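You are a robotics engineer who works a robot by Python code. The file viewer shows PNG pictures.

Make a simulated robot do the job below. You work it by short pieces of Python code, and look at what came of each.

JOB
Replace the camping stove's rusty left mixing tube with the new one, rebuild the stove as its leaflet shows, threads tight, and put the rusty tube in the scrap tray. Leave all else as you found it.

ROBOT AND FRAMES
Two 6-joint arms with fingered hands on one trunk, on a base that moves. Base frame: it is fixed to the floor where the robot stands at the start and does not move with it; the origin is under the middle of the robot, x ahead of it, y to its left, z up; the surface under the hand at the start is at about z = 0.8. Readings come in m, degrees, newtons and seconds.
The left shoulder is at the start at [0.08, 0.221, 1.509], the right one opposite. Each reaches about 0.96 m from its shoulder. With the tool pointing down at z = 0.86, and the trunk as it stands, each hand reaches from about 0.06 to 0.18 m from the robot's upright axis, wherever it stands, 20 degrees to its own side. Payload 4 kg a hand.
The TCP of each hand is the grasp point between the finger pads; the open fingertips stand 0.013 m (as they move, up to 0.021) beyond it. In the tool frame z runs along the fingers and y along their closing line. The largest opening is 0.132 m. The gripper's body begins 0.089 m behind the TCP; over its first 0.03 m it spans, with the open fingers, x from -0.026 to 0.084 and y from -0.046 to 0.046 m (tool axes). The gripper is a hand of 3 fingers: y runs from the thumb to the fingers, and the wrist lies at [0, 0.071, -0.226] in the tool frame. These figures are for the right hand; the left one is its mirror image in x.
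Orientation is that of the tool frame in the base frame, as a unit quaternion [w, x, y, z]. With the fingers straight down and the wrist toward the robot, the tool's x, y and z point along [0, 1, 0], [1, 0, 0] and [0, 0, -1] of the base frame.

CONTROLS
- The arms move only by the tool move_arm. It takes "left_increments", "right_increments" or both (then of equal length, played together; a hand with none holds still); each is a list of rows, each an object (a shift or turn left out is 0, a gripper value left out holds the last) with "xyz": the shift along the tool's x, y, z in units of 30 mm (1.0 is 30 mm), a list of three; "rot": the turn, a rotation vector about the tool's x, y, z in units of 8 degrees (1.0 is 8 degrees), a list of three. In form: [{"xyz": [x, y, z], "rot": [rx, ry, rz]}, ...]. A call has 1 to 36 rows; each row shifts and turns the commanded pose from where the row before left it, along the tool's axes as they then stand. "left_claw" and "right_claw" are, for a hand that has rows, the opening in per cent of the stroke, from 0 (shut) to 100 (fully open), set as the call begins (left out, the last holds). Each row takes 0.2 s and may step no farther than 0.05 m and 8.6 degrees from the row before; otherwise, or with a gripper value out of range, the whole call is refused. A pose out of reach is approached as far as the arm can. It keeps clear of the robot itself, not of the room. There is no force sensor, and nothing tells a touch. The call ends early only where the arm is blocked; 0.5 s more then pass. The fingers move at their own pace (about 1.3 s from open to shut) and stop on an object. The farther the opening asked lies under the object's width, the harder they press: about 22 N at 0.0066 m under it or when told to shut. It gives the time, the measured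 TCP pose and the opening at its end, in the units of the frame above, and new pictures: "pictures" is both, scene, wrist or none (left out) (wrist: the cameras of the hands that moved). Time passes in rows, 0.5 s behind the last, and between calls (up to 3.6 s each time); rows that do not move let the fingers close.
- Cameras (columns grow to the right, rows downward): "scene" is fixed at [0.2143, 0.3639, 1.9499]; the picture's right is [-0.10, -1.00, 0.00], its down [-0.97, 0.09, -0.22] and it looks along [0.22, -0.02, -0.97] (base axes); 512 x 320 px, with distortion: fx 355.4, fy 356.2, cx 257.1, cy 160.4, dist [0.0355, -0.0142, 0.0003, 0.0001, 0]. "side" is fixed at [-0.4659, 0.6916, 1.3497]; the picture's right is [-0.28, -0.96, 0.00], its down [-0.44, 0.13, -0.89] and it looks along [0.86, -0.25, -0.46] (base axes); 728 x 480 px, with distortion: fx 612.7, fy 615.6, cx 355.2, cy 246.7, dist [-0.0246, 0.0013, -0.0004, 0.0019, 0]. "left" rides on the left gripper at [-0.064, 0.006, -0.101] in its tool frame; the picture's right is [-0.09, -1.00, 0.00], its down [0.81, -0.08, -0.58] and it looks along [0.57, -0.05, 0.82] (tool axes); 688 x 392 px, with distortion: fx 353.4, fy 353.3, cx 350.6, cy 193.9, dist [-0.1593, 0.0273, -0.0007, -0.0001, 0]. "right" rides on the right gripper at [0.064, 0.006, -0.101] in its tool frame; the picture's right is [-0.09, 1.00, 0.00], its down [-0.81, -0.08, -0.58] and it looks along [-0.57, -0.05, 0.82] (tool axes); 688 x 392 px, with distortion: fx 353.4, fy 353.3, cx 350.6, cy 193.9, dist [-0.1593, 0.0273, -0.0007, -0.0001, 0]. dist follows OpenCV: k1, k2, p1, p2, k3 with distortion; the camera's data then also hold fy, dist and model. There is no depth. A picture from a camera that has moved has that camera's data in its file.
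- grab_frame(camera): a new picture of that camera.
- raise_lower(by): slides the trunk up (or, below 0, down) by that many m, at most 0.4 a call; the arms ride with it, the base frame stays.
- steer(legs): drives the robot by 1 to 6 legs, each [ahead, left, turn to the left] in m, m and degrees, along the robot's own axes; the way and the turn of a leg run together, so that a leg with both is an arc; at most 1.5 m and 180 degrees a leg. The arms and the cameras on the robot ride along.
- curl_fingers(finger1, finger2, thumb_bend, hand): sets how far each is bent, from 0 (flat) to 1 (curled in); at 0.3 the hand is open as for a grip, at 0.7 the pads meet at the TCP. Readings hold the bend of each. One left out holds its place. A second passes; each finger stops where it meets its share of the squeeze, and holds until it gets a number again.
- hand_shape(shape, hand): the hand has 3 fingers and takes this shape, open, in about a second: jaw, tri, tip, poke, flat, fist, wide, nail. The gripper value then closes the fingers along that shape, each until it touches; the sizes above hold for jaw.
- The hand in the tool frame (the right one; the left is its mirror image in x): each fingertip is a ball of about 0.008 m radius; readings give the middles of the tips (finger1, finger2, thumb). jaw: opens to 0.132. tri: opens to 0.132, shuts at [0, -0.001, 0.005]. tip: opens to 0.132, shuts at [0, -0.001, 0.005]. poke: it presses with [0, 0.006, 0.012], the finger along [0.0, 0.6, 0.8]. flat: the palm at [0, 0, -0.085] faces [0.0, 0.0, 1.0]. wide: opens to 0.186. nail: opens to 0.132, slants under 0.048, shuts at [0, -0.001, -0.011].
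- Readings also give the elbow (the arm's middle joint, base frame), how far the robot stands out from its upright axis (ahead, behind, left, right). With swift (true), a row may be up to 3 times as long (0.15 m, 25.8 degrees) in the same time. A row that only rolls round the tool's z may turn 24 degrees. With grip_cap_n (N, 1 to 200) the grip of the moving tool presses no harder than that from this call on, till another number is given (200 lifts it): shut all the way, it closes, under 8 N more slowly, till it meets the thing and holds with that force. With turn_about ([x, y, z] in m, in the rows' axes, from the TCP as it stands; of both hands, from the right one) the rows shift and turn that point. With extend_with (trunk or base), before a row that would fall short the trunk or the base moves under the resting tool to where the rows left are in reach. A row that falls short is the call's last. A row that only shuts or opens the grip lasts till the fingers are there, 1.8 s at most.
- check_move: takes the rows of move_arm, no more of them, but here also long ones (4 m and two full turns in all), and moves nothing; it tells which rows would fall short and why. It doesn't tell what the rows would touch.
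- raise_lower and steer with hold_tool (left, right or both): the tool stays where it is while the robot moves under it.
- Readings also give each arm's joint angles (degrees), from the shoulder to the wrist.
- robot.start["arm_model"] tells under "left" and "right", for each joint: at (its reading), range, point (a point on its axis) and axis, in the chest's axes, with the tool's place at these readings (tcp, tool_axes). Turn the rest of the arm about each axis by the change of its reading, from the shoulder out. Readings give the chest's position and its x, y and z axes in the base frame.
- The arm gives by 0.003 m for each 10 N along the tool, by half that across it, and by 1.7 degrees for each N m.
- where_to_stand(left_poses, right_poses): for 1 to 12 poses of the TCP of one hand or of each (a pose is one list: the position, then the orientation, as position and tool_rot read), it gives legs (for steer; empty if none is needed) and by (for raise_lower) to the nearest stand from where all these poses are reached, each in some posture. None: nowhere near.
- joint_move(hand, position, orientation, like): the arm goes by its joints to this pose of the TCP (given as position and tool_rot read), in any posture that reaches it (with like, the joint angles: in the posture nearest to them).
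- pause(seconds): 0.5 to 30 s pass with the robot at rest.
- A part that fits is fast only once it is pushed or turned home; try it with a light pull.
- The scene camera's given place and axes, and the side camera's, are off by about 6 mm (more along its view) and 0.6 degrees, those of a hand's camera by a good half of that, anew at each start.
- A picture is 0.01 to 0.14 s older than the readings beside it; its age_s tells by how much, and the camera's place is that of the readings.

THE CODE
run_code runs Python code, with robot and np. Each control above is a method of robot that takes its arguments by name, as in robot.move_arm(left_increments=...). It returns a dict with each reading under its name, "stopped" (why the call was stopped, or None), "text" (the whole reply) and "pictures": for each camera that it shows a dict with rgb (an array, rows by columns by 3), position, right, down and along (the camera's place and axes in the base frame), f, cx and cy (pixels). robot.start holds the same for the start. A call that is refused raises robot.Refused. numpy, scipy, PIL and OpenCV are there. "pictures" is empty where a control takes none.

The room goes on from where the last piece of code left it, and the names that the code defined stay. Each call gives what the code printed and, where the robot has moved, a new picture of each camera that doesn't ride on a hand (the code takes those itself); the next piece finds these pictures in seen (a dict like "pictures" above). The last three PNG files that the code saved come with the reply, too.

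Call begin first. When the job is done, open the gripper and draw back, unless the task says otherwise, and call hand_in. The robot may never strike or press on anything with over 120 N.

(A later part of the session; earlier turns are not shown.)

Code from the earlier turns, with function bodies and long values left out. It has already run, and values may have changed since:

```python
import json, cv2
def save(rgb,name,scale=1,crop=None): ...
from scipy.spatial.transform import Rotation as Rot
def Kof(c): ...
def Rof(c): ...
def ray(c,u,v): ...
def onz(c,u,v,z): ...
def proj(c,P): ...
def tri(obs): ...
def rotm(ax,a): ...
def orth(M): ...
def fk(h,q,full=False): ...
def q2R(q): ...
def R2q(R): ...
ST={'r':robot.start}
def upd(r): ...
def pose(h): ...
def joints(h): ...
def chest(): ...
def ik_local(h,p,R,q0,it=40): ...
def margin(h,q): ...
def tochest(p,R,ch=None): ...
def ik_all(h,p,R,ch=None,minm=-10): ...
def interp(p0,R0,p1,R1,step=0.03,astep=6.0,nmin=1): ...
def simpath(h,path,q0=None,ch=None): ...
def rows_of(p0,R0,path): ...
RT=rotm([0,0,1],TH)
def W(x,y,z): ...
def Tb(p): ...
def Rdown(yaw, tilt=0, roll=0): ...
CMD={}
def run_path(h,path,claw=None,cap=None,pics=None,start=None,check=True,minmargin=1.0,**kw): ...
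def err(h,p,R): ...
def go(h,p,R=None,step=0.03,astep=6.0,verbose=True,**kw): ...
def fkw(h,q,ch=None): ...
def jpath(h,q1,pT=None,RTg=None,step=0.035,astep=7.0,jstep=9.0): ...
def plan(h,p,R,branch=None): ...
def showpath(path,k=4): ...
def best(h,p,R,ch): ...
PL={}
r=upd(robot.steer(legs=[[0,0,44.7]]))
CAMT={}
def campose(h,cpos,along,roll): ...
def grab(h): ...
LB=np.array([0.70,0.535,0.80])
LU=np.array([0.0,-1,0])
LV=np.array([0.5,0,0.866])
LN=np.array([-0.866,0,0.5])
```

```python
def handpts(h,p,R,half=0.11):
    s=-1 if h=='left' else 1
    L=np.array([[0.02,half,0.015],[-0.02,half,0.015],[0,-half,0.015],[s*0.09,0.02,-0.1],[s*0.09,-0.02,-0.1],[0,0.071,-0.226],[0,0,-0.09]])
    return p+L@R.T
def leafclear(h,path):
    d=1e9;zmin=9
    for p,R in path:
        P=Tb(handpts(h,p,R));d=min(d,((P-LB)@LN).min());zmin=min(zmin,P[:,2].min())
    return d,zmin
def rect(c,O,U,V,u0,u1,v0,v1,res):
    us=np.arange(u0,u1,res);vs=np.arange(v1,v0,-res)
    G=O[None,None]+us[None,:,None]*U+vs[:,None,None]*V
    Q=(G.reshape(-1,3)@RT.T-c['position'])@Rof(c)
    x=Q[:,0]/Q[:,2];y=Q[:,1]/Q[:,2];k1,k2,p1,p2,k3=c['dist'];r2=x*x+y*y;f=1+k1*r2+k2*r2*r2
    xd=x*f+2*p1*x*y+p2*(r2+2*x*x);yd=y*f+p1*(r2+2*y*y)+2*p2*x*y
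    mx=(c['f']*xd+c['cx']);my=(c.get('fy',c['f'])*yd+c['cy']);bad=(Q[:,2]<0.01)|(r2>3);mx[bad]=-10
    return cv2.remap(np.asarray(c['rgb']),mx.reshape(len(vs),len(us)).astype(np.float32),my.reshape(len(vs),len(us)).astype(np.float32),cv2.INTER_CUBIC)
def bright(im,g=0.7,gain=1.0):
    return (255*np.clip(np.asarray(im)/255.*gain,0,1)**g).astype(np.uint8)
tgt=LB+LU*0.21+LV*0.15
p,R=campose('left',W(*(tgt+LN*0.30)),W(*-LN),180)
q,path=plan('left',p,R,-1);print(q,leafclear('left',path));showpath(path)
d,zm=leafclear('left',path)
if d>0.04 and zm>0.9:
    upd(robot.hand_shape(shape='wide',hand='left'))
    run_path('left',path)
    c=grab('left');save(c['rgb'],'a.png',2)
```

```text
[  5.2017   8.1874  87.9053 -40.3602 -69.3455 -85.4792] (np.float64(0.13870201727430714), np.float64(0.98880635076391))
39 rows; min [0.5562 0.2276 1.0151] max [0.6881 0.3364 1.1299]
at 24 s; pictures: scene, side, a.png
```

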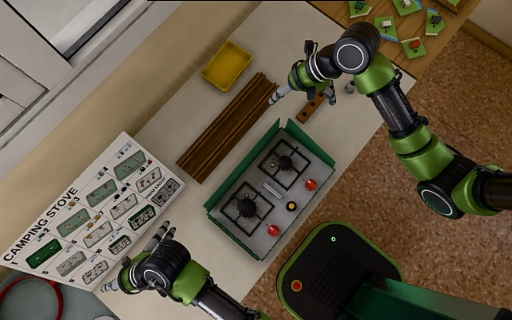

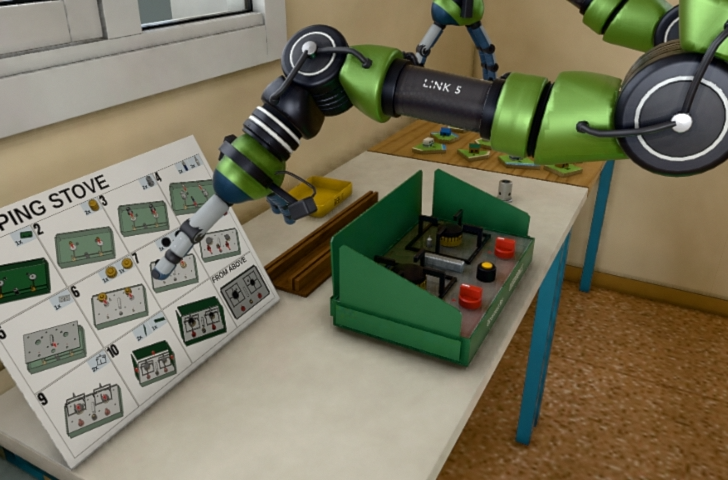

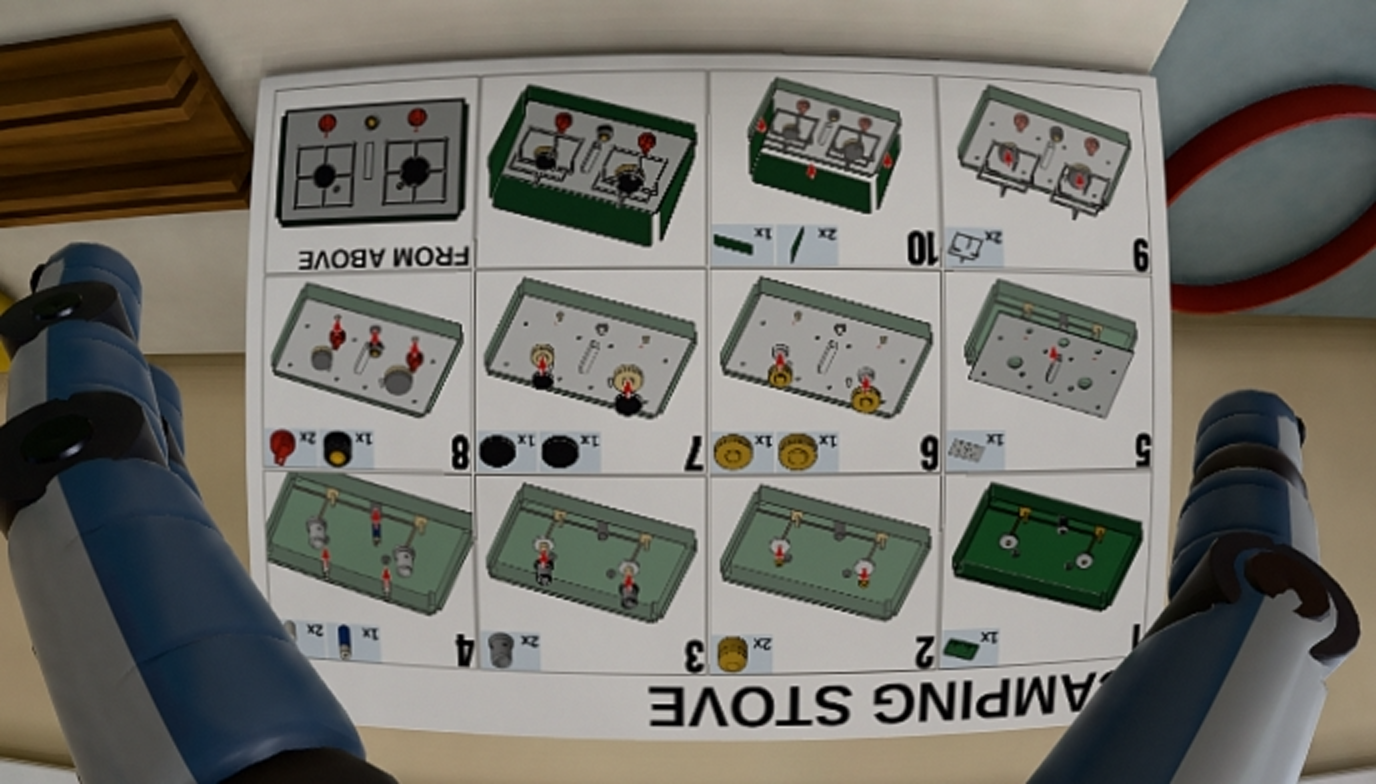

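```python
LV_=[]
for (u,v) in ((0.11,0.18),(0.31,0.18),(0.31,0.08),(0.11,0.08)):
    tgt=LB+LU*u+LV*v
    p,R=campose('left',W(*(tgt+LN*0.19)),W(*-LN),180)
    path=interp(*pose('left'),p,R);d,zm=leafclear('left',path);print(d,zm)
    assert d>0.02 and zm>0.86
    run_path('left',path);LV_.append(grab('left'))
save(bright(rect(LV_[0],LB,LU,LV,0.0,0.22,0.085,0.27,0.00018),0.8),'a.png')
save(bright(rect(LV_[1],LB,LU,LV,0.20,0.42,0.085,0.27,0.00018),0.8),'b.png')
save(bright(np.vstack([rect(LV_[3],LB,LU,LV,0.0,0.22,0.0,0.1,0.00018),rect(LV_[2],LB,LU,LV,0.2,0.42,0.0,0.1,0.00018)[:,:1223]]),0.8),'c.png')
```

```text
0.05352703066351949 0.95978635076391
0.05352703066351949 0.95978635076391
0.05096349371122753 0.8731863507639099
0.05285472440188436 0.8725650023030218
at 32 s; pictures: scene, side, a.png, b.png, c.png
```

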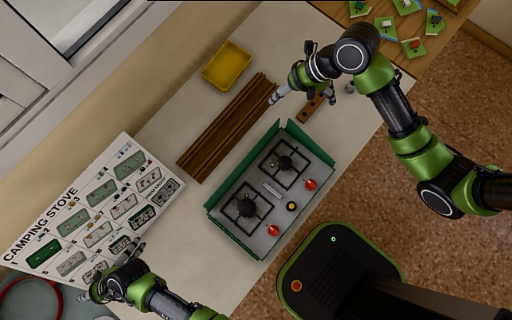

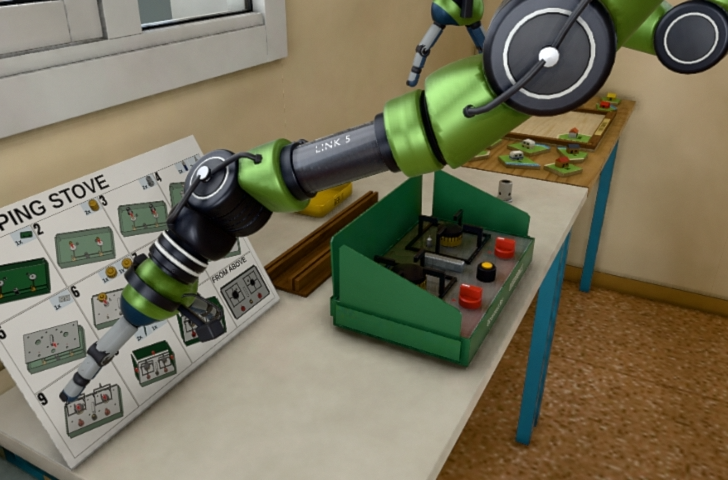

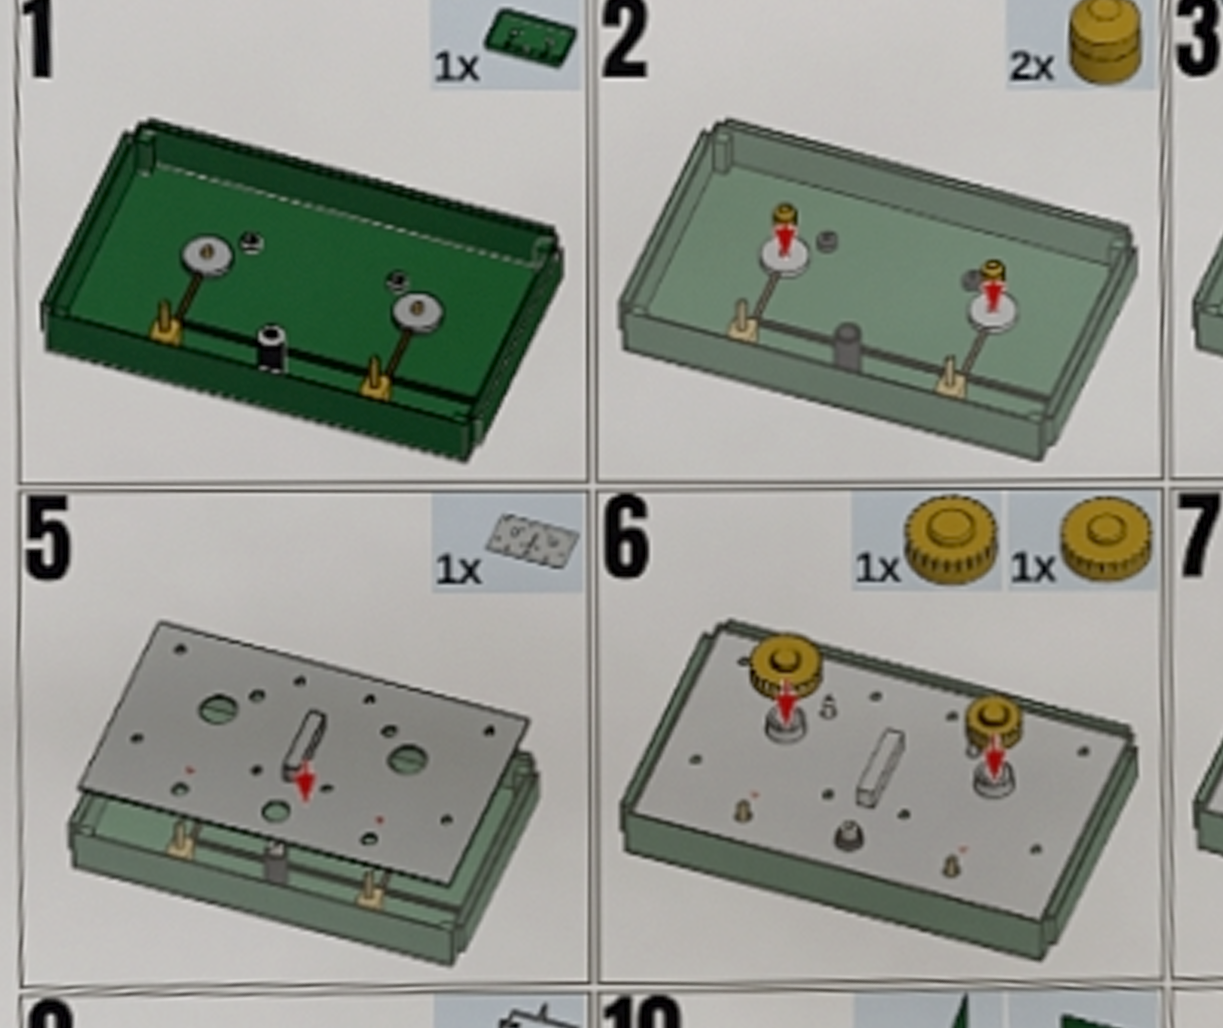

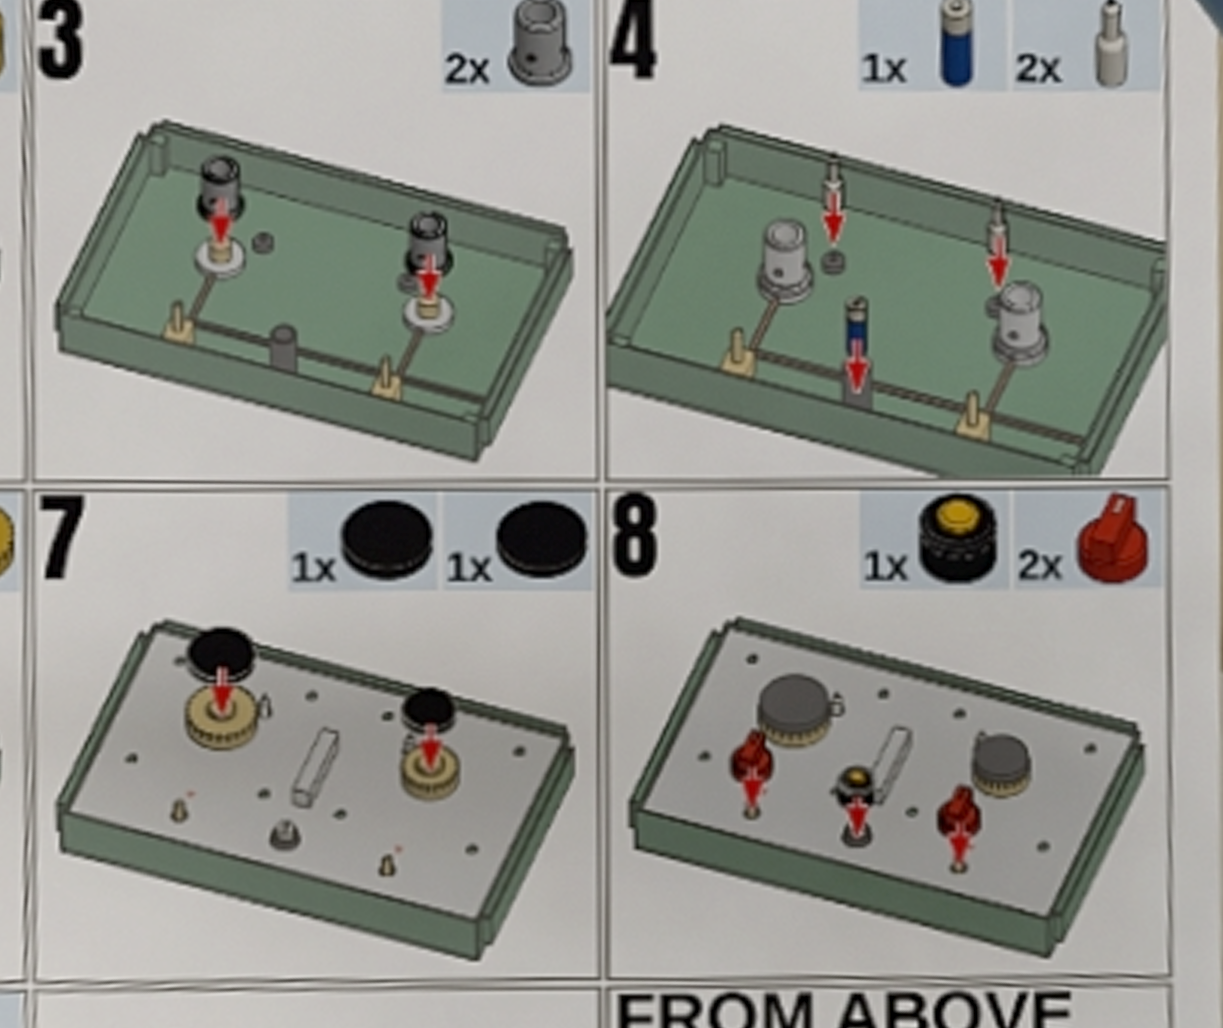

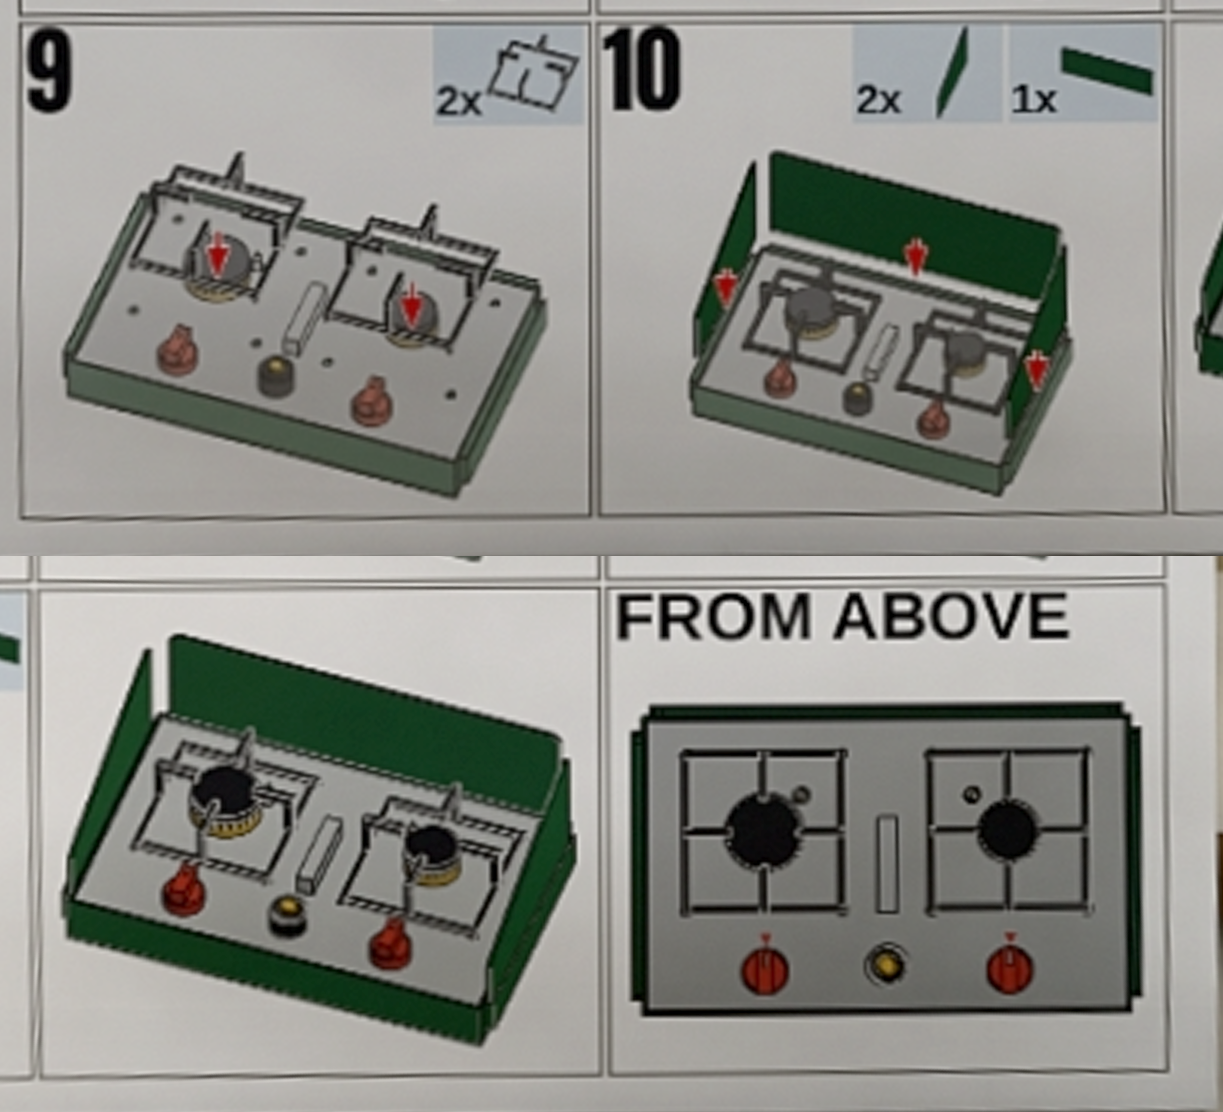

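```python
def snap(h):
    c=dict(grab(h));c['tp'],c['tR']=pose(h);c['cmd']=CMD.get(h);c['h']=h;c['q']=joints(h);c['chest']=chest();return c
CAL=[]
go('left',pose('left')[0]+W(-0.06,0,0.06),verbose=False)
views=[(0.21,0.15,0.27,180,0,0),(0.21,0.15,0.25,135,0,0),(0.21,0.15,0.25,90,0,0),(0.21,0.15,0.26,45,0,0),(0.21,0.15,0.26,0,0,0),(0.2,0.15,0.26,90,20,0),(0.2,0.14,0.28,150,20,15),(0.2,0.15,0.3,180,-20,10),(0.21,0.15,0.25,220,0,0),(0.21,0.15,0.25,255,0,0),(0.21,0.16,0.27,220,0,-15)]
for (u,v,dist,roll,ay,ax) in views:
    tgt=LB+LU*u+LV*v
    n=rotm(LV,np.radians(ay))@rotm(LU,np.radians(-ax))@LN
    p,R=campose('left',W(*(tgt+n*dist)),W(*-n),roll)
    path=interp(*pose('left'),p,R);d,zm=leafclear('left',path);s=simpath('left',path)
    if d>0.03 and zm>0.88 and s['ok'] and s['margin']>3 and s['jump']<25:
        run_path('left',path);c=snap('left');CAL.append(c)
        print(roll,'cam in tool',c['tR'].T@(c['position']-c['tp']),np.degrees(Rot.from_matrix(c['tR'].T@Rof(c)@CAMT['left'][1].T).as_rotvec()).round(2),'err',*[e.round(1) for e in err('left',p,R)])
    else: print('skip',roll,d,zm,s['margin'])
```

```text
180 cam in tool [-0.0633  0.0061 -0.1004] [-0.04 -0.28  0.17] err [-0.9  1.3 -0.5] [0.  0.  0.3]
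135 cam in tool [-0.0647  0.0059 -0.1005] [-0.08 -0.11 -0.05] err [-0.9 -0.7 -0.2] [-0.2 -0.3 -0.2]
90 cam in tool [-0.0629  0.0056 -0.1006] [-0.23 -0.    0.07] err [ 0.4 -0.6  0.4] [ 0.2  0.  -0. ]
45 cam in tool [-0.0643  0.0065 -0.1006] [-0.08 -0.1  -0.03] err [-1.  -0.  -0.8] [-0.1 -0.1 -0.1]
0 cam in tool [-0.0647  0.0059 -0.1014] [ 0.15 -0.18  0.17] err [ 2.3 -0.2  0. ] [-0.1  0.3  0.2]
90 cam in tool [-0.0623  0.0075 -0.0999] [ 0.03 -0.18 -0.02] err [-3.  -1.8  1.7] [-0.1 -0.3 -0. ]
150 cam in tool [-0.0655  0.0058 -0.1009] [ 0.01 -0.05  0.05] err [ 2.5  2.9 -0.8] [ 0.1  0.2 -0. ]
180 cam in tool [-0.0643  0.0062 -0.101 ] [-0.08 -0.02  0.  ] err [-1.5 -0.2 -0. ] [ 0.  -0.1 -0.2]
220 cam in tool [-0.0658  0.0053 -0.1027] [-0.14 -0.07 -0.01] err [ 3.4 -1.9  0.7] [-0.2 -0.2  0. ]
255 cam in tool [-0.0655  0.0062 -0.1013] [-0.05 -0.13 -0.04] err [-2.5  0.4 -1.3] [ 0.2  0.3 -0. ]
220 cam in tool [-0.0634  0.0071 -0.1005] [-0.06 -0.01 -0.08] err [-0.6  1.7  1.3] [-0.1 -0.1  0.1]
at 58 s; pictures: scene, side
```

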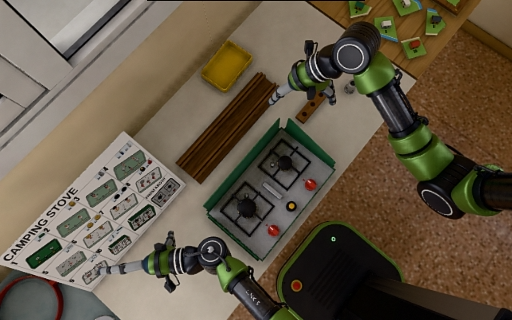

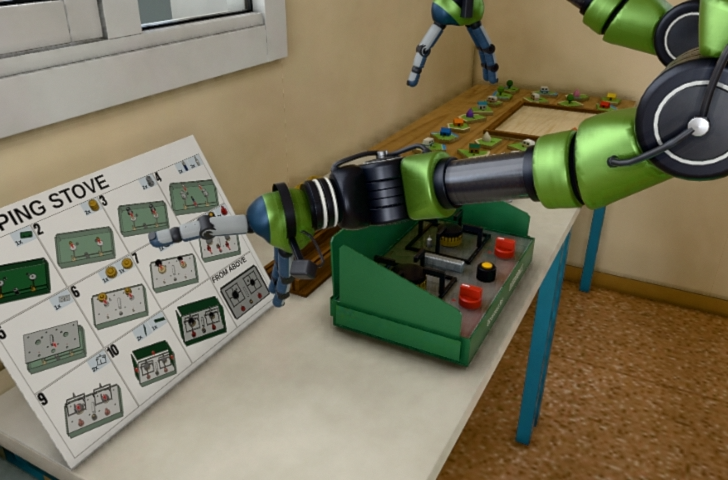

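```python
from scipy.optimize import least_squares
sift=cv2.SIFT_create(3000,contrastThreshold=0.02)
def feats(c):
    g=cv2.cvtColor(np.asarray(c['rgb']),cv2.COLOR_RGB2GRAY);g=cv2.resize(g,None,fx=2,fy=2,interpolation=cv2.INTER_CUBIC)
    k,d=sift.detectAndCompute(g,None);uv=(np.array([p.pt for p in k])+0.5)/2-0.5
    return uv,d
def undist(c,uv):
    return cv2.undistortPointsIter(np.array(uv,float).reshape(-1,1,2),Kof(c),np.array(c['dist'],float),None,None,(3,100,1e-10))[:,0]
def toplane(c,uv):
    n=undist(c,uv);d=np.c_[n,np.ones(len(n))]@Rof(c).T@RT;o=Tb(c['position'])
    t=((LB-o)@LN)/(d@LN);P=o+d*t[:,None]-LB
    return np.c_[P@LU,P@LV]
# rectify each view, track corner features against the first view
def track(cs,res=0.0005):
    ims=[cv2.cvtColor(rect(c,LB,LU,LV,0,0.42,0,0.3,res),cv2.COLOR_RGB2GRAY) for c in cs]
    ref=ims[0];pts=cv2.goodFeaturesToTrack(ref,400,0.05,12)[:,0]
    obs=[]
    for i,(c,im) in enumerate(zip(cs,ims)):
        for j,(x,y) in enumerate(pts.astype(int)):
            w=14;s=14
            if x<w+s or y<w+s or x>=im.shape[1]-w-s or y>=im.shape[0]-w-s: continue
            m=cv2.matchTemplate(im[y-w-s:y+w+s+1,x-w-s:x+w+s+1],ref[y-w:y+w+1,x-w:x+w+1],cv2.TM_CCOEFF_NORMED)
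            _,mx,_,(a,b)=cv2.minMaxLoc(m)
            if mx<0.88 or a in(0,2*s) or b in (0,2*s): continue
            da=0.5*(m[b,a-1]-m[b,a+1])/(m[b,a-1]-2*m[b,a]+m[b,a+1]);db=0.5*(m[b-1,a]-m[b+1,a])/(m[b-1,a]-2*m[b,a]+m[b+1,a])
            u=(x+a+da-s)*res;v=0.3-(y+b+db-s)*res
            uv=proj(c,RT@(LB+LU*u+LV*v))[0]
            obs.append((i,j,*undist(c,[uv])[0]))
    return np.array(obs),np.c_[pts[:,0].astype(int)*res,0.3-pts[:,1].astype(int)*res]
def fitcal(cs,obs,getpose,free=None):
    I=obs[:,0].astype(int);J=obs[:,1].astype(int)
    PP=[getpose(c) for c in cs];P=np.array([a for a,b in PP]);Rr=np.array([b for a,b in PP])
    cnt=np.bincount(J);keep=cnt[J]>=4;I=I[keep];J=J[keep];n=np.c_[obs[keep,2:4],np.ones(keep.sum())];_,J=np.unique(J,return_inverse=True);cnt=np.bincount(J)
    def f(x,ret=False):
        dR=Rot.from_rotvec(x[3:6]).as_matrix();o=P+Rr@x[:3];Rc=Rr@dR
        if free:
            e=x[9:].reshape(-1,6);o=o+e[:,:3];Rc=Rot.from_rotvec(e[:,3:]).as_matrix()@Rc
        d=np.einsum('nij,nj->ni',Rc[I],n);N=RT@(LN+LU*x[7]+LV*x[8]);O=RT@(LB+LN*x[6])
        t=((O-o[I])@N)/(d@N);X=o[I]+d*t[:,None]
        M=np.array([np.bincount(J,X[:,k]) for k in range(3)]).T/cnt[:,None]
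        r=((X-M[J])@RT@np.array([LU,LV]).T).ravel()*1000
        if free: r=np.r_[r,(e[:,:3]/free[0]*0.5).ravel(),(e[:,3:]/np.radians(free[1])*0.5).ravel()]
        return r
    s=least_squares(f,np.zeros(9+(6*len(cs) if free else 0)),loss='soft_l1',f_scale=0.5,x_scale=0.001)
    return s.x,np.median(np.abs(s.fun))*1.48
obsL,_=track(CAL);print(len(obsL),np.bincount(obsL[:,0].astype(int)))
def nomcam(h):
    s=-1 if h=='left' else 1
    return np.array([s*0.064,0.006,-0.101])
Rm=Rot.from_matrix(np.array([c['tR'].T@Rof(c) for c in CAL])).mean().as_matrix();tm=np.mean([c['tR'].T@(c['position']-c['tp']) for c in CAL],0);print(Rm,tm)
for name,g in (('campose',lambda c:(c['position'],Rof(c))),('tcp',lambda c:(c['tp']+c['tR']@tm,c['tR']@Rm))):
    x,rms=fitcal(CAL,obsL,g);print(name,x[:3]*1000,np.degrees(x[3:6]),x[6:],rms)
    x,rms=fitcal(CAL,obsL,g,(0.001,0.1));print(' free',x[:3]*1000,np.degrees(x[3:6]),x[6:9],rms);e=x[9:].reshape(-1,6);print('  pose resid mm',e[:,:3].std(0)*1000,'deg',np.degrees(e[:,3:].std(0)))
```

```text
3389 [371 285 267 315 334 295 295 345 296 277 309]
[[-0.093   0.8146  0.5726]
 [-0.9957 -0.0763 -0.0531]
 [ 0.0005 -0.575   0.8181]] [-0.0643  0.0062 -0.1009]
campose [-1.0981  0.3961 -5.0195] [-0.0979  0.163   0.4551] [0.0087 0.0013 0.0048] 0.6324093862954226
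 free [ -1.5398   0.636  230.5289] [ 0.0047  0.1868 -0.0406] [ 0.0235 -0.0021  0.0039] 0.0065840228876131055
  pose resid mm [12.5875  5.1557  8.7231] deg [0.004  0.0043 0.004 ]
tcp [-1.5113  0.032  -3.4539] [-0.1207  0.2466 -0.3697] [ 0.0068  0.0036 -0.0034] 0.7282146446736428
 free [ -1.5875  -0.0123 233.5169] [-0.0192  0.2276 -0.079 ] [0.022  0.0001 0.0023] 0.006656749417692275
  pose resid mm [12.9205  4.9202  8.6365] deg [0.0042 0.0042 0.0043]
at 58 s; pictures: none, as the robot has not moved
```

```python
def visposes(cs,obs,uv0,iters=60):
    I=obs[:,0].astype(int);J=obs[:,1].astype(int);M=uv0.copy();w=np.ones(len(obs),bool)
    for it in range(iters):
        poses=[];X=np.zeros((len(obs),2));res=np.zeros(len(obs))
        for i in range(len(cs)):
            k=(I==i);kk=k&w;P3=np.c_[M[J[kk]],np.zeros(kk.sum())]
            ok,rv,tv=cv2.solvePnP(P3,obs[kk,2:4].copy(),np.eye(3),None,flags=cv2.SOLVEPNP_ITERATIVE)
            Rr=cv2.Rodrigues(rv)[0].T;o=-Rr@tv[:,0];poses.append((o,Rr))
            d=np.c_[obs[k,2:4],np.ones(k.sum())]@Rr.T;X[k]=(o+d*(-o[2]/d[:,2])[:,None])[:,:2]
        cnt=np.bincount(J[w],minlength=len(M));g=cnt>0
        for a in range(2): M[g,a]=np.bincount(J[w],X[w,a],minlength=len(M))[g]/cnt[g]
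        res=np.linalg.norm(X-M[J],axis=1);w=(res<max(3*np.median(res),0.0003))&(np.bincount(J)[J]>=4)
    return poses,np.median(res),M
def handeye(vp,gp,O0,R0):
    def f(x):
        Rw=Rot.from_rotvec(x[:3]).as_matrix()@R0;r=[]
        for (o,Rr),(p,R) in zip(vp,gp):
            r.append(np.r_[(O0+x[3:6]+(1+x[6])*Rw@o-(p+R@x[7:10]))*1000,np.degrees(Rot.from_matrix(Rw@Rr@(R@Rot.from_rotvec(x[10:13]).as_matrix()).T).as_rotvec())*6])
        return np.array(r).ravel()
    s=least_squares(f,np.zeros(13),x_scale=0.001);r=s.fun.reshape(-1,6)
    cov=np.linalg.inv(s.jac.T@s.jac)*np.sum(s.fun**2)/(len(s.fun)-13)
    return s.x,r,np.sqrt(np.diag(cov))
obsL,uv0=track(CAL);vp,med,MAP=visposes(CAL,obsL,uv0);print('median resid',med)
R0=RT@np.array([LU,LV,np.cross(LU,LV)]).T
for name,g in (('campose',lambda c:(c['position'],Rof(c))),('tcp',lambda c:(c['tp']+c['tR']@tm,c['tR']@Rm)),('fk',lambda c:(lambda p,R:(p+R@tm,R@Rm))(*fkw('left',c['q'],c['chest'])))):
    x,r,sd=handeye(vp,[g(c) for c in CAL],RT@LB,R0)
    print(name,'t',x[7:10]*1000,'+-',sd[7:10]*1000,'rot',np.degrees(x[10:]),'+-',np.degrees(sd[10:]),'scale',x[6],'resid mm',r[:,:3].std(0),'deg',r[:,3:].std(0)/6)
```

```text
median resid 5.5843466301989453e-05
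campose t [-1.1024  0.8985 -5.2665] +- [0.2423 0.2465 3.8557] rot [ 0.038   0.1602 -0.1568] +- [0.04   0.0406 0.1447] scale -0.0026278887970290674 resid mm [0.4834 0.3025 0.4373] deg [0.1074 0.1709 0.1444]
tcp t [-1.1501  0.7862 -5.7914] +- [0.2869 0.2919 4.5729] rot [ 0.0402  0.1638 -0.0951] +- [0.0473 0.0481 0.1709] scale 0.0034451188334037918 resid mm [0.5684 0.87   0.5203] deg [0.1635 0.1393 0.1511]
fk t [-0.9057  0.3678 -2.461 ] +- [0.2566 0.2611 4.0846] rot [ 0.0259  0.1625 -0.2059] +- [0.0423 0.043  0.154 ] scale -0.017034580732910188 resid mm [0.5766 0.6402 0.4885] deg [0.1413 0.1541 0.1193]
at 58 s; pictures: none, as the robot has not moved
```

```python
go('right',W(0.5,-0.5,1.12),Rdown(-145))
def pathmin(h,path,half=0.11):
    return min(Tb(handpts(h,p,R,half))[:,2].min() for p,R in path)
def look(h,tgt,along,dist,rolls=range(0,360,15),zmin=0.97,run=True,branch=None,half=0.11):
    a=np.array(along,float);a/=np.linalg.norm(a);cands=[];q0=joints(h)
    for roll in rolls:
        p,R=campose(h,W(*(np.array(tgt)-a*dist)),W(*a),roll)
        for q in ik_all(h,p,R,minm=8):
            if abs(q[4])<15 or q[2]<18 or (branch and np.sign(q[4])!=branch): continue
            cands.append((np.abs(q-q0).max()-0.5*min(margin(h,q),30),roll,p,R,q))
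    for _,roll,p,R,q in sorted(cands,key=lambda t:t[0]):
        for path in (interp(*pose(h),p,R),jpath(h,q,p,R)):
            s=simpath(h,path)
            if s['ok'] and s['margin']>2 and s['jump']<25 and pathmin(h,path,half)>zmin and leafclear(h,path)[0]>-0.5:
                if not run: return roll,path
                run_path(h,path);print('roll',roll,'q',joints(h),'tcp',Tb(p));return snap(h)
    raise RuntimeError('no view')
go('left',W(0.55,0.28,1.10))
V=[]
c=look('left',[0.47,-0.04,0.85],[0,0,-1],0.30,rolls=[0,180]);V.append(c);save(bright(c['rgb'],0.75),'a.png',2)
```

```text
right at [ 0.4997 -0.4996  1.1198] err mm [-0.3  0.4 -0.2] deg [-0.1 -0.2 -0.2] q [  41.    18.2   96.4   39.6 -100.1  115.9] open 0.1318
left at [0.5519 0.2807 1.1004] err mm [1.9 0.7 0.4] deg [0.1 0.1 0. ] q [-13.3 -11.4 106.1 -83.3 -62.5 -73.8] open 0.1834
roll 0 q [-35.   -8.8 107.1  21.2 -53.6 101.5] tcp [ 0.4766 -0.0396  1.0317]
at 72 s; pictures: scene, side, a.png
```

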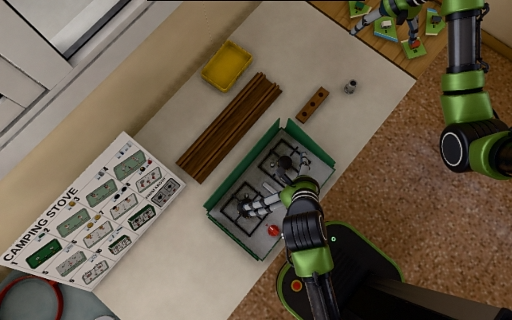

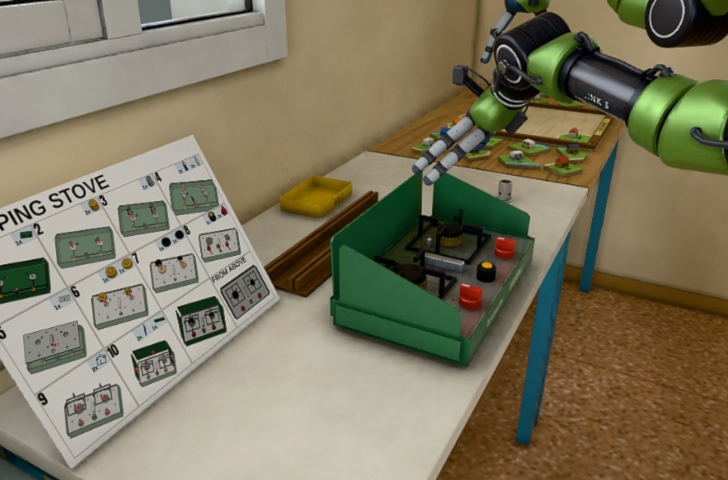

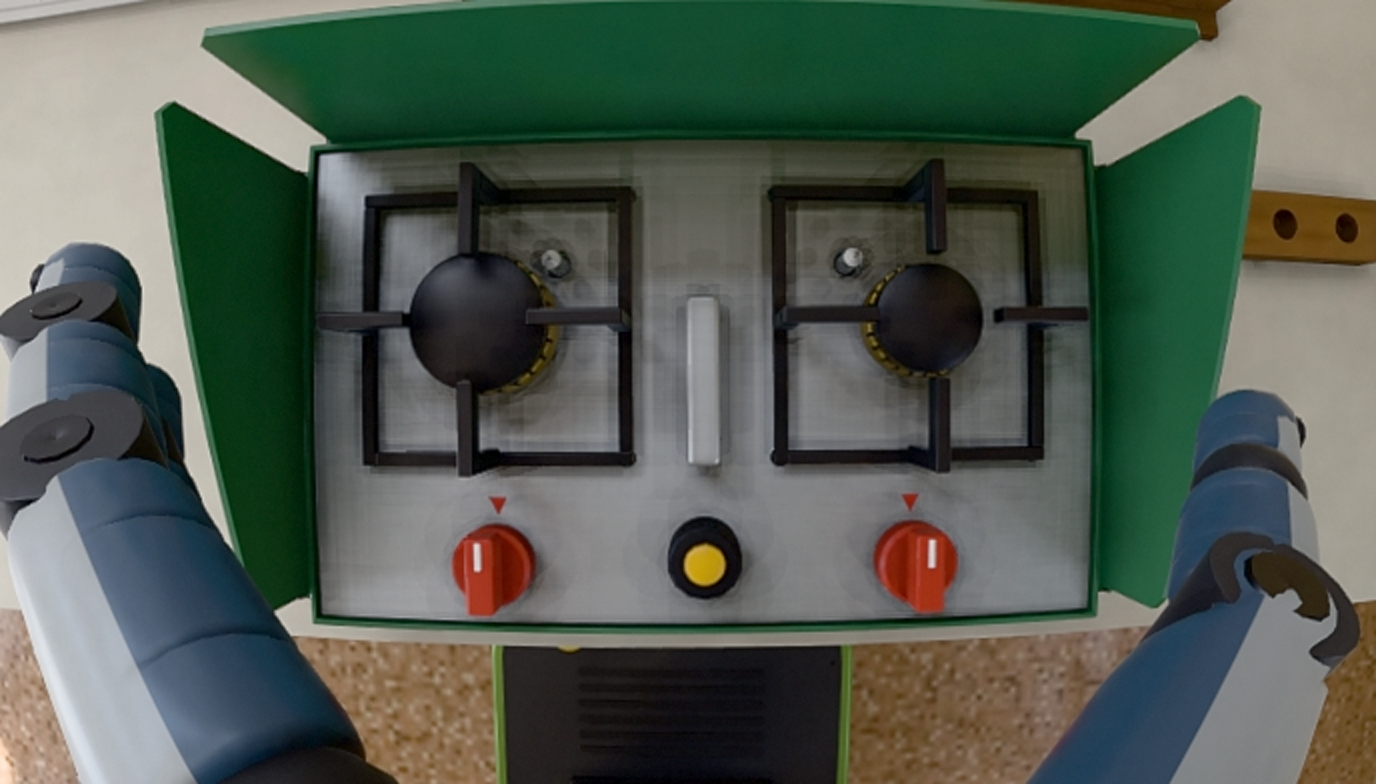

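```python
c=look('left',[0.47,0.05,0.86],[0.57,0,-0.82],0.24,rolls=[0]);V.append(c);save(bright(c['rgb'],0.65),'a.png',2)
c=look('left',[0.47,-0.13,0.86],[0.57,0,-0.82],0.24,rolls=[0]);V.append(c);save(bright(c['rgb'],0.65),'b.png',2)
```

```text
Traceback (most recent call last):
  File "code17", line 2, in <module>
    c=look('left',[0.47,0.05,0.86],[0.57,0,-0.82],0.24,rolls=[0]);V.append(c);save(bright(c['rgb'],0.65),'a.png',2)
  File "code16", line 18, in look
    raise RuntimeError('no view')
RuntimeError: no view
at 72 s; pictures: none, as the robot has not moved
```

```python
def moveto(h,p,R,zmin=0.97,half=0.11,branch=None,**kw):
    p=np.array(p,float);q0=joints(h);paths=[interp(*pose(h),p,R,0.035,7)]
    for q in sorted(ik_all(h,p,R,minm=2),key=lambda q:np.abs(q-q0).max()):
        if branch and np.sign(q[4])!=branch: continue
        paths.append(jpath(h,q,p,R))
    for path in paths:
        s=simpath(h,path)
        if s['ok'] and s['margin']>1.5 and s['jump']<25 and pathmin(h,path,half)>zmin and not(branch and np.sign(s['q'][4])!=branch):
            r=run_path(h,path,**kw);print(h,'at',Tb(pose(h)[0]),'q',joints(h));return r
        print('rej',s['ok'],round(s['margin'],1),round(s['jump'],1),pathmin(h,path,half))
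    raise RuntimeError('no path')
moveto('left',W(0.40,0.05,1.0),Rdown(-90,0,0),zmin=0.96,branch=-1)
c=snap('left');V.append(c);save(bright(c['rgb'][::-1,::-1],0.65),'a.png',2)
```

```text
rej True -13.2 9.1 0.9658257134563605
Traceback (most recent call last):
  File "code18", line 13, in <module>
    moveto('left',W(0.40,0.05,1.0),Rdown(-90,0,0),zmin=0.96,branch=-1)
    ~~~~~~^^^^^^^^^^^^^^^^^^^^^^^^^^^^^^^^^^^^^^^^^^^^^^^^^^^^^^^^^^^^
  File "code18", line 12, in moveto
    raise RuntimeError('no path')
RuntimeError: no path
at 72 s; pictures: none, as the robot has not moved
```

```python
def mg(h,p,R,ch):
    s=[q for q in ik_all(h,p,R,ch,minm=-90) if q[4]<0]
    if not s: return -99
    q=s[0];return min(margin(h,q),q[2]-14)
keys=[('knobL',.39,.048,90),('knobR',.39,-.132,90),('burnL',.495,.048,90),('burnR',.495,-.132,90),('hand',.47,-.042,90),('parkN',.39,.25,90),('parkF',.62,.25,90),('parkL',.5,.45,90),('parkLF',.6,.5,90)]
print([k[0] for k in keys])
for bx,by in ((0,0),(-0.05,0),(-0.1,0),(-0.05,-0.1),(-0.05,0.05)):
    ch=(W(bx+0.004,by,1.583),RT)
    for z in (0.81,0.87,1.0):
        print(bx,by,z,' '.join('%5.0f'%mg('left',W(x,y,z),Rdown(yaw),ch) for _,x,y,yaw in keys),'| ign',' '.join('%4.0f'%mg('left',W(.39,-.042,z),Rdown(yaw),ch) for yaw in (-150,-120,-90,-60,-30,0,30,60,90,120,150)))
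```

```text
['knobL', 'knobR', 'burnL', 'burnR', 'hand', 'parkN', 'parkF', 'parkL', 'parkLF']
0 0 0.81    54    32    28   -99    26    32   -99   -99   -99 | ign   41   30   15  -99  -99    9   25   37   46   36   17
0 0 0.87    46    52    46    25    48    23   -99    17   -99 | ign   42   25   12    6    5   10   20   36   55   28   11
0 0 1.0    29    43    28    43    35     6    19     1   -99 | ign   24    6   -9  -18  -20  -13    1   18   37   19    6
-0.05 0 0.81    44    14   -99   -99   -99    35   -99   -99   -99 | ign   31   13  -99  -99  -99  -99  -99   22   35   42    7
-0.05 0 0.87    45    42    36   -99    34    25   -99   -99   -99 | ign   46   29   18   13   12   14   22   36   54   34    4
-0.05 0 1.0    28    43    29    45    36     8    26     7   -99 | ign   28   10   -5  -15  -17  -11    1   18   36   23    0
-0.1 0 0.81    30   -99   -99   -99   -99    30   -99   -99   -99 | ign   13  -99  -99  -99  -99  -99  -99  -99   17   29   -1
-0.1 0 0.87    45    27     9   -99     7    28   -99   -99   -99 | ign   41   28    4  -99  -99  -99   11   31   43   40   -3
-0.1 0 1.0    28    43    31    33    37    10   -99    14   -99 | ign   32   15    0  -10  -13   -8    2   18   35   27   -4
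-0.05 -0.1 0.81    44    36     5   -99    18    30   -99   -99   -99 | ign   47   39   28   16    4   11   23   35   44   51    6
-0.05 -0.1 0.87    35    53    39    26    44    19   -99   -99   -99 | ign   52   33   17    8    4    5   13   26   44   50    3
-0.05 -0.1 1.0    18    35    20    36    27     0     4    13   -99 | ign   34   15   -2  -15  -21  -18   -7    8   27   37   -0
-0.05 0.05 0.81    40   -99   -99   -99   -99    39   -99   -99   -99 | ign   13  -99  -99  -99  -99  -99  -99  -99   26   34   20
-0.05 0.05 0.87    50    31    31   -99    25    30   -99   -99   -99 | ign   41   29    8  -99  -99  -99   24   38   48   27   13
-0.05 0.05 1.0    32    44    33    39    40    13    28     7   -99 | ign   27   10   -4  -13  -14   -7    6   22   40   17    7
at 72 s; pictures: none, as the robot has not moved
```

```python
def upright(c):
    up=Rof(c).T@np.array([0,0,1.]);
    if abs(up[2])>0.95: up=Rof(c).T@W(1,0,0)
    a=np.degrees(np.arctan2(up[0],-up[1]));return int(np.round(a/90))%4
def show(c,name,scale=2,g=0.7,crop=None):
    im=c['rgb']
    if crop is not None: x0,y0,x1,y1=crop;im=im[y0:y1,x0:x1]
    save(bright(np.ascontiguousarray(im),g),name,scale)
c=look('left',[0.47,0.05,0.86],[0.7,0,-0.7],0.25,zmin=0.96);V.append(c);show(c,'a.png',g=0.6)
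c=look('left',[0.47,-0.11,0.86],[0.7,-0.2,-0.7],0.25,zmin=0.96);V.append(c);show(c,'b.png',g=0.6)
```

```text
Traceback (most recent call last):
  File "code20", line 10, in <module>
    c=look('left',[0.47,0.05,0.86],[0.7,0,-0.7],0.25,zmin=0.96);V.append(c);show(c,'a.png',g=0.6)
  File "code16", line 18, in look
    raise RuntimeError('no view')
RuntimeError: no view
at 72 s; pictures: none, as the robot has not moved
```

```python
def trylook(h,tgt,al,dist,name=None,**kw):
    try: c=look(h,tgt,al,dist,**kw)
    except RuntimeError as e: print('no',al);return None
    V.append(c)
    if name: show(c,name,g=0.6)
    return c
trylook('left',[0.47,0.03,0.86],[0.45,-0.25,-0.8],0.24,'a.png',zmin=0.96)
trylook('left',[0.46,-0.10,0.86],[0.35,-0.55,-0.7],0.27,'b.png',zmin=0.96)
trylook('left',[0.44,-0.04,0.86],[-0.57,0,-0.82],0.26,'c.png',zmin=0.96)
```

```text
no [0.45, -0.25, -0.8]
roll 0 q [ -2.2  -9.9  74.9  76.4 -90.2 -22.1] tcp [ 0.4074 -0.0166  0.9755]
no [-0.57, 0, -0.82]
at 75 s; pictures: scene, side, b.png
```

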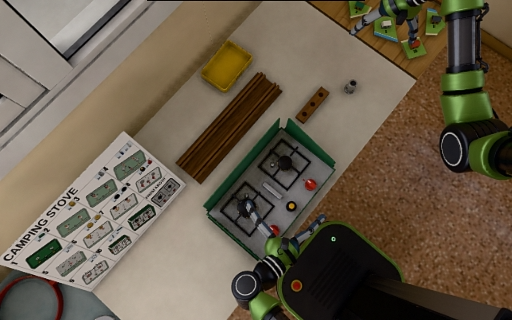

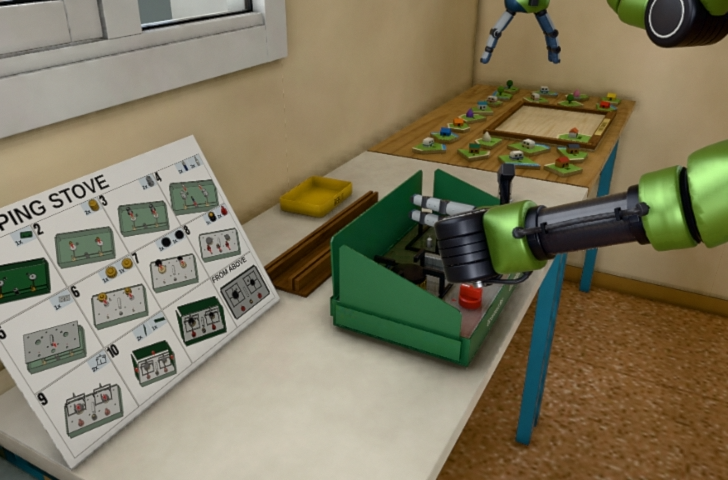

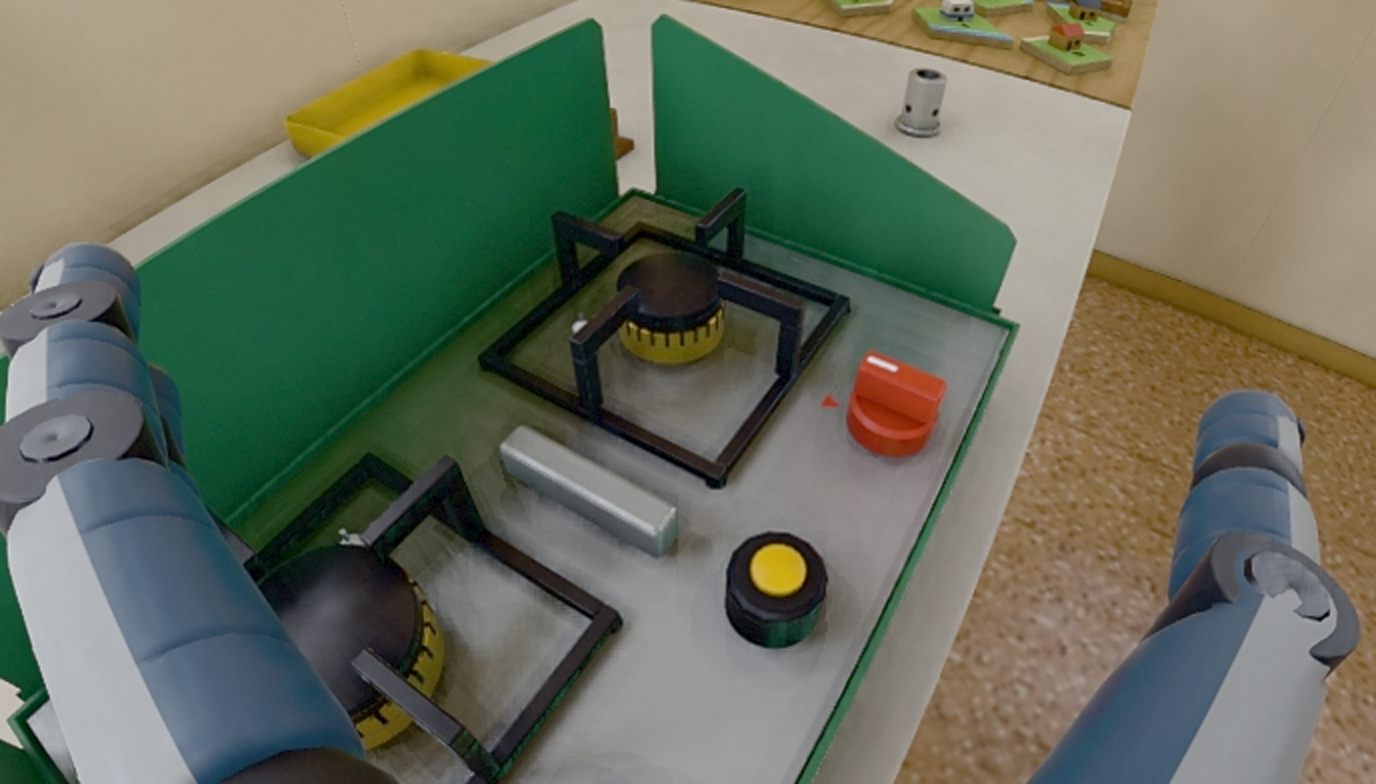

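```python
# obstacles in table frame: boxes (lo,hi)
OBS={'table':([0.336,-1.8,0.76],[0.95,0.62,0.80]),'stove':([0.36,-0.225,0.8],[0.59,0.14,0.90]),'back':([0.58,-0.215,0.8],[0.592,0.13,0.95]),
 'sL':([0.38,0.132,0.8],[0.575,0.144,0.95]),'sR':([0.38,-0.228,0.8],[0.575,-0.216,0.95]),'wall':([0.94,-2,0],[1.2,2,2]),'newtube':([0.478,-0.512,0.8],[0.515,-0.476,0.852])}
def boxd(P,lo,hi):
    return np.linalg.norm(np.maximum(np.maximum(np.array(lo)-P,P-np.array(hi)),0),axis=-1)
def spheres(h,q,p,R,half,fingers=True):
    s=-1 if h=='left' else 1;cp,cR=chest();_,_,pts,_=fk(h,q,True);pts=cp+pts@cR.T
    L=[(pts[2]+(pts[4]-pts[2])*t,0.075-0.02*t) for t in np.linspace(0,1,7)]
    T=[([0,0.04,-0.185],0.045),([0,0.015,-0.15],0.042),([0,0,-0.115],0.044),([s*0.066,0.006,-0.112],0.026),([s*0.066,0.025,-0.112],0.02),([s*0.066,-0.015,-0.112],0.02)]
    if fingers:
        for t in (0,0.33,0.66):
            for x,y in ((0.012,1),(-0.012,1),(0,-1)): T.append(([x,y*(half*(1-t)+max(0.035,half*0.5)*t),0.005-0.09*t],0.011))
    L+=[(p+R@np.array(a),r) for a,r in T]
    return Tb(np.array([a for a,r in L])),np.array([r for a,r in L])
def clearance(h,path,qs,half=0.1,fingers=True,skip=()):
    best=(9,None)
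    for (p,R),q in zip(path,qs):
        P,r=spheres(h,q,p,R,half,fingers)
        for n,(lo,hi) in OBS.items():
            if n in skip: continue
            d=(boxd(P,lo,hi)-r).min()
            if d<best[0]: best=(round(float(d),4),n)
        Q=P-LB;L3=np.c_[Q@LU,Q@LV,Q@LN];d=(boxd(L3,[0,0,-0.1],[0.425,0.305,0.008])-r).min()
        if d<best[0]: best=(round(float(d),4),'leaflet')
    return best
def halfw(h): return ST['r'][h+'_opening']/2+0.008
def moveto(h,p,R,clear=0.015,branch=None,fingers=True,skip=(),quiet=False,**kw):
    p=np.array(p,float);q0=joints(h);paths=[interp(*(kw.get('start') or pose(h)),p,R,0.035,7)]
    for q in sorted(ik_all(h,p,R,minm=2),key=lambda q:np.abs(q-q0).max()):
        if branch and np.sign(q[4])!=branch: continue
        paths.append(jpath(h,q,p,R))
    why=[]
    for path in paths:
        s=simpath(h,path);cl=clearance(h,path,s['qs'],halfw(h),fingers,skip)
        if s['ok'] and s['margin']>1.5 and s['jump']<25 and cl[0]>clear and not(branch and np.sign(s['q'][4])!=branch):
            r=run_path(h,path,**kw)
            if not quiet: print(h,'at',Tb(pose(h)[0]),'q',joints(h),'clear',cl)
            return r
        why.append((s['ok'],round(s['margin'],1),round(s['jump'],1),cl))
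    raise RuntimeError('no path '+str(why))
MOUNT={'left':(np.array([-0.00105,0.00075,-0.003]),Rot.from_rotvec(np.radians([0.035,0.16,-0.15])).as_matrix()),'right':(np.zeros(3),np.eye(3))}
NOM={'left':(np.array([-0.064,0.006,-0.101]),Rm),'right':(np.array([0.064,0.006,-0.101]),np.diag([-1,1,1])@Rm@np.diag([-1,1,1]))}
print(NOM['right'][1],CAMT['right'][1])
def fuse(c):
    h=c['h'];t,Rn=NOM[h]
    if 'raw' not in c: c['raw']=(np.array(c['position']),Rof(c))
    p1,R1=c['raw'];p2,R2=c['tp']+c['tR']@t,c['tR']@Rn
    R3=fkw(h,c['q'],c['chest'])[1]@Rn
    p=0.65*p1+0.35*p2;R=Rot.from_matrix(np.array([R1,R2])).mean().as_matrix()
    c['ftR']=R@Rn.T;c['ftp']=p-c['ftR']@t
    setcam(c,p+R@MOUNT[h][0],R@MOUNT[h][1]);return c
def setcam(c,p,R): c['position']=p;c['right'],c['down'],c['along']=R.T
_snap=snap
def snap(h): return fuse(_snap(h))
for c in V: fuse(c)
go('left',pose('left')[0]+W(0.04,0.03,0.06),verbose=False)
moveto('left',W(0.47,-0.04,1.0),Rdown(90),branch=-1)
c=snap('left');V.append(c);show(c,'a.png',g=0.6)
moveto('left',W(0.50,0.05,0.99),Rdown(135),branch=-1)
c=snap('left');V.append(c);show(c,'b.png',g=0.6)
```

```text
[[-0.093  -0.8146 -0.5726]
 [ 0.9957 -0.0763 -0.0531]
 [-0.0005 -0.575   0.8181]] [[-0.095  -0.8146 -0.5722]
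 [ 0.9955 -0.0783 -0.0539]
 [-0.0009 -0.5747  0.8184]]
left at [ 0.4687 -0.039   0.9998] q [-25.5   6.9  91.3  35.9 -80.3 115.4] clear (0.0602, 'sL')
left at [0.5004 0.0497 0.9889] q [-17.6   0.5  97.1  19.4 -62.1 149.4] clear (0.0241, 'sL')
at 81 s; pictures: scene, side, a.png, b.png
```

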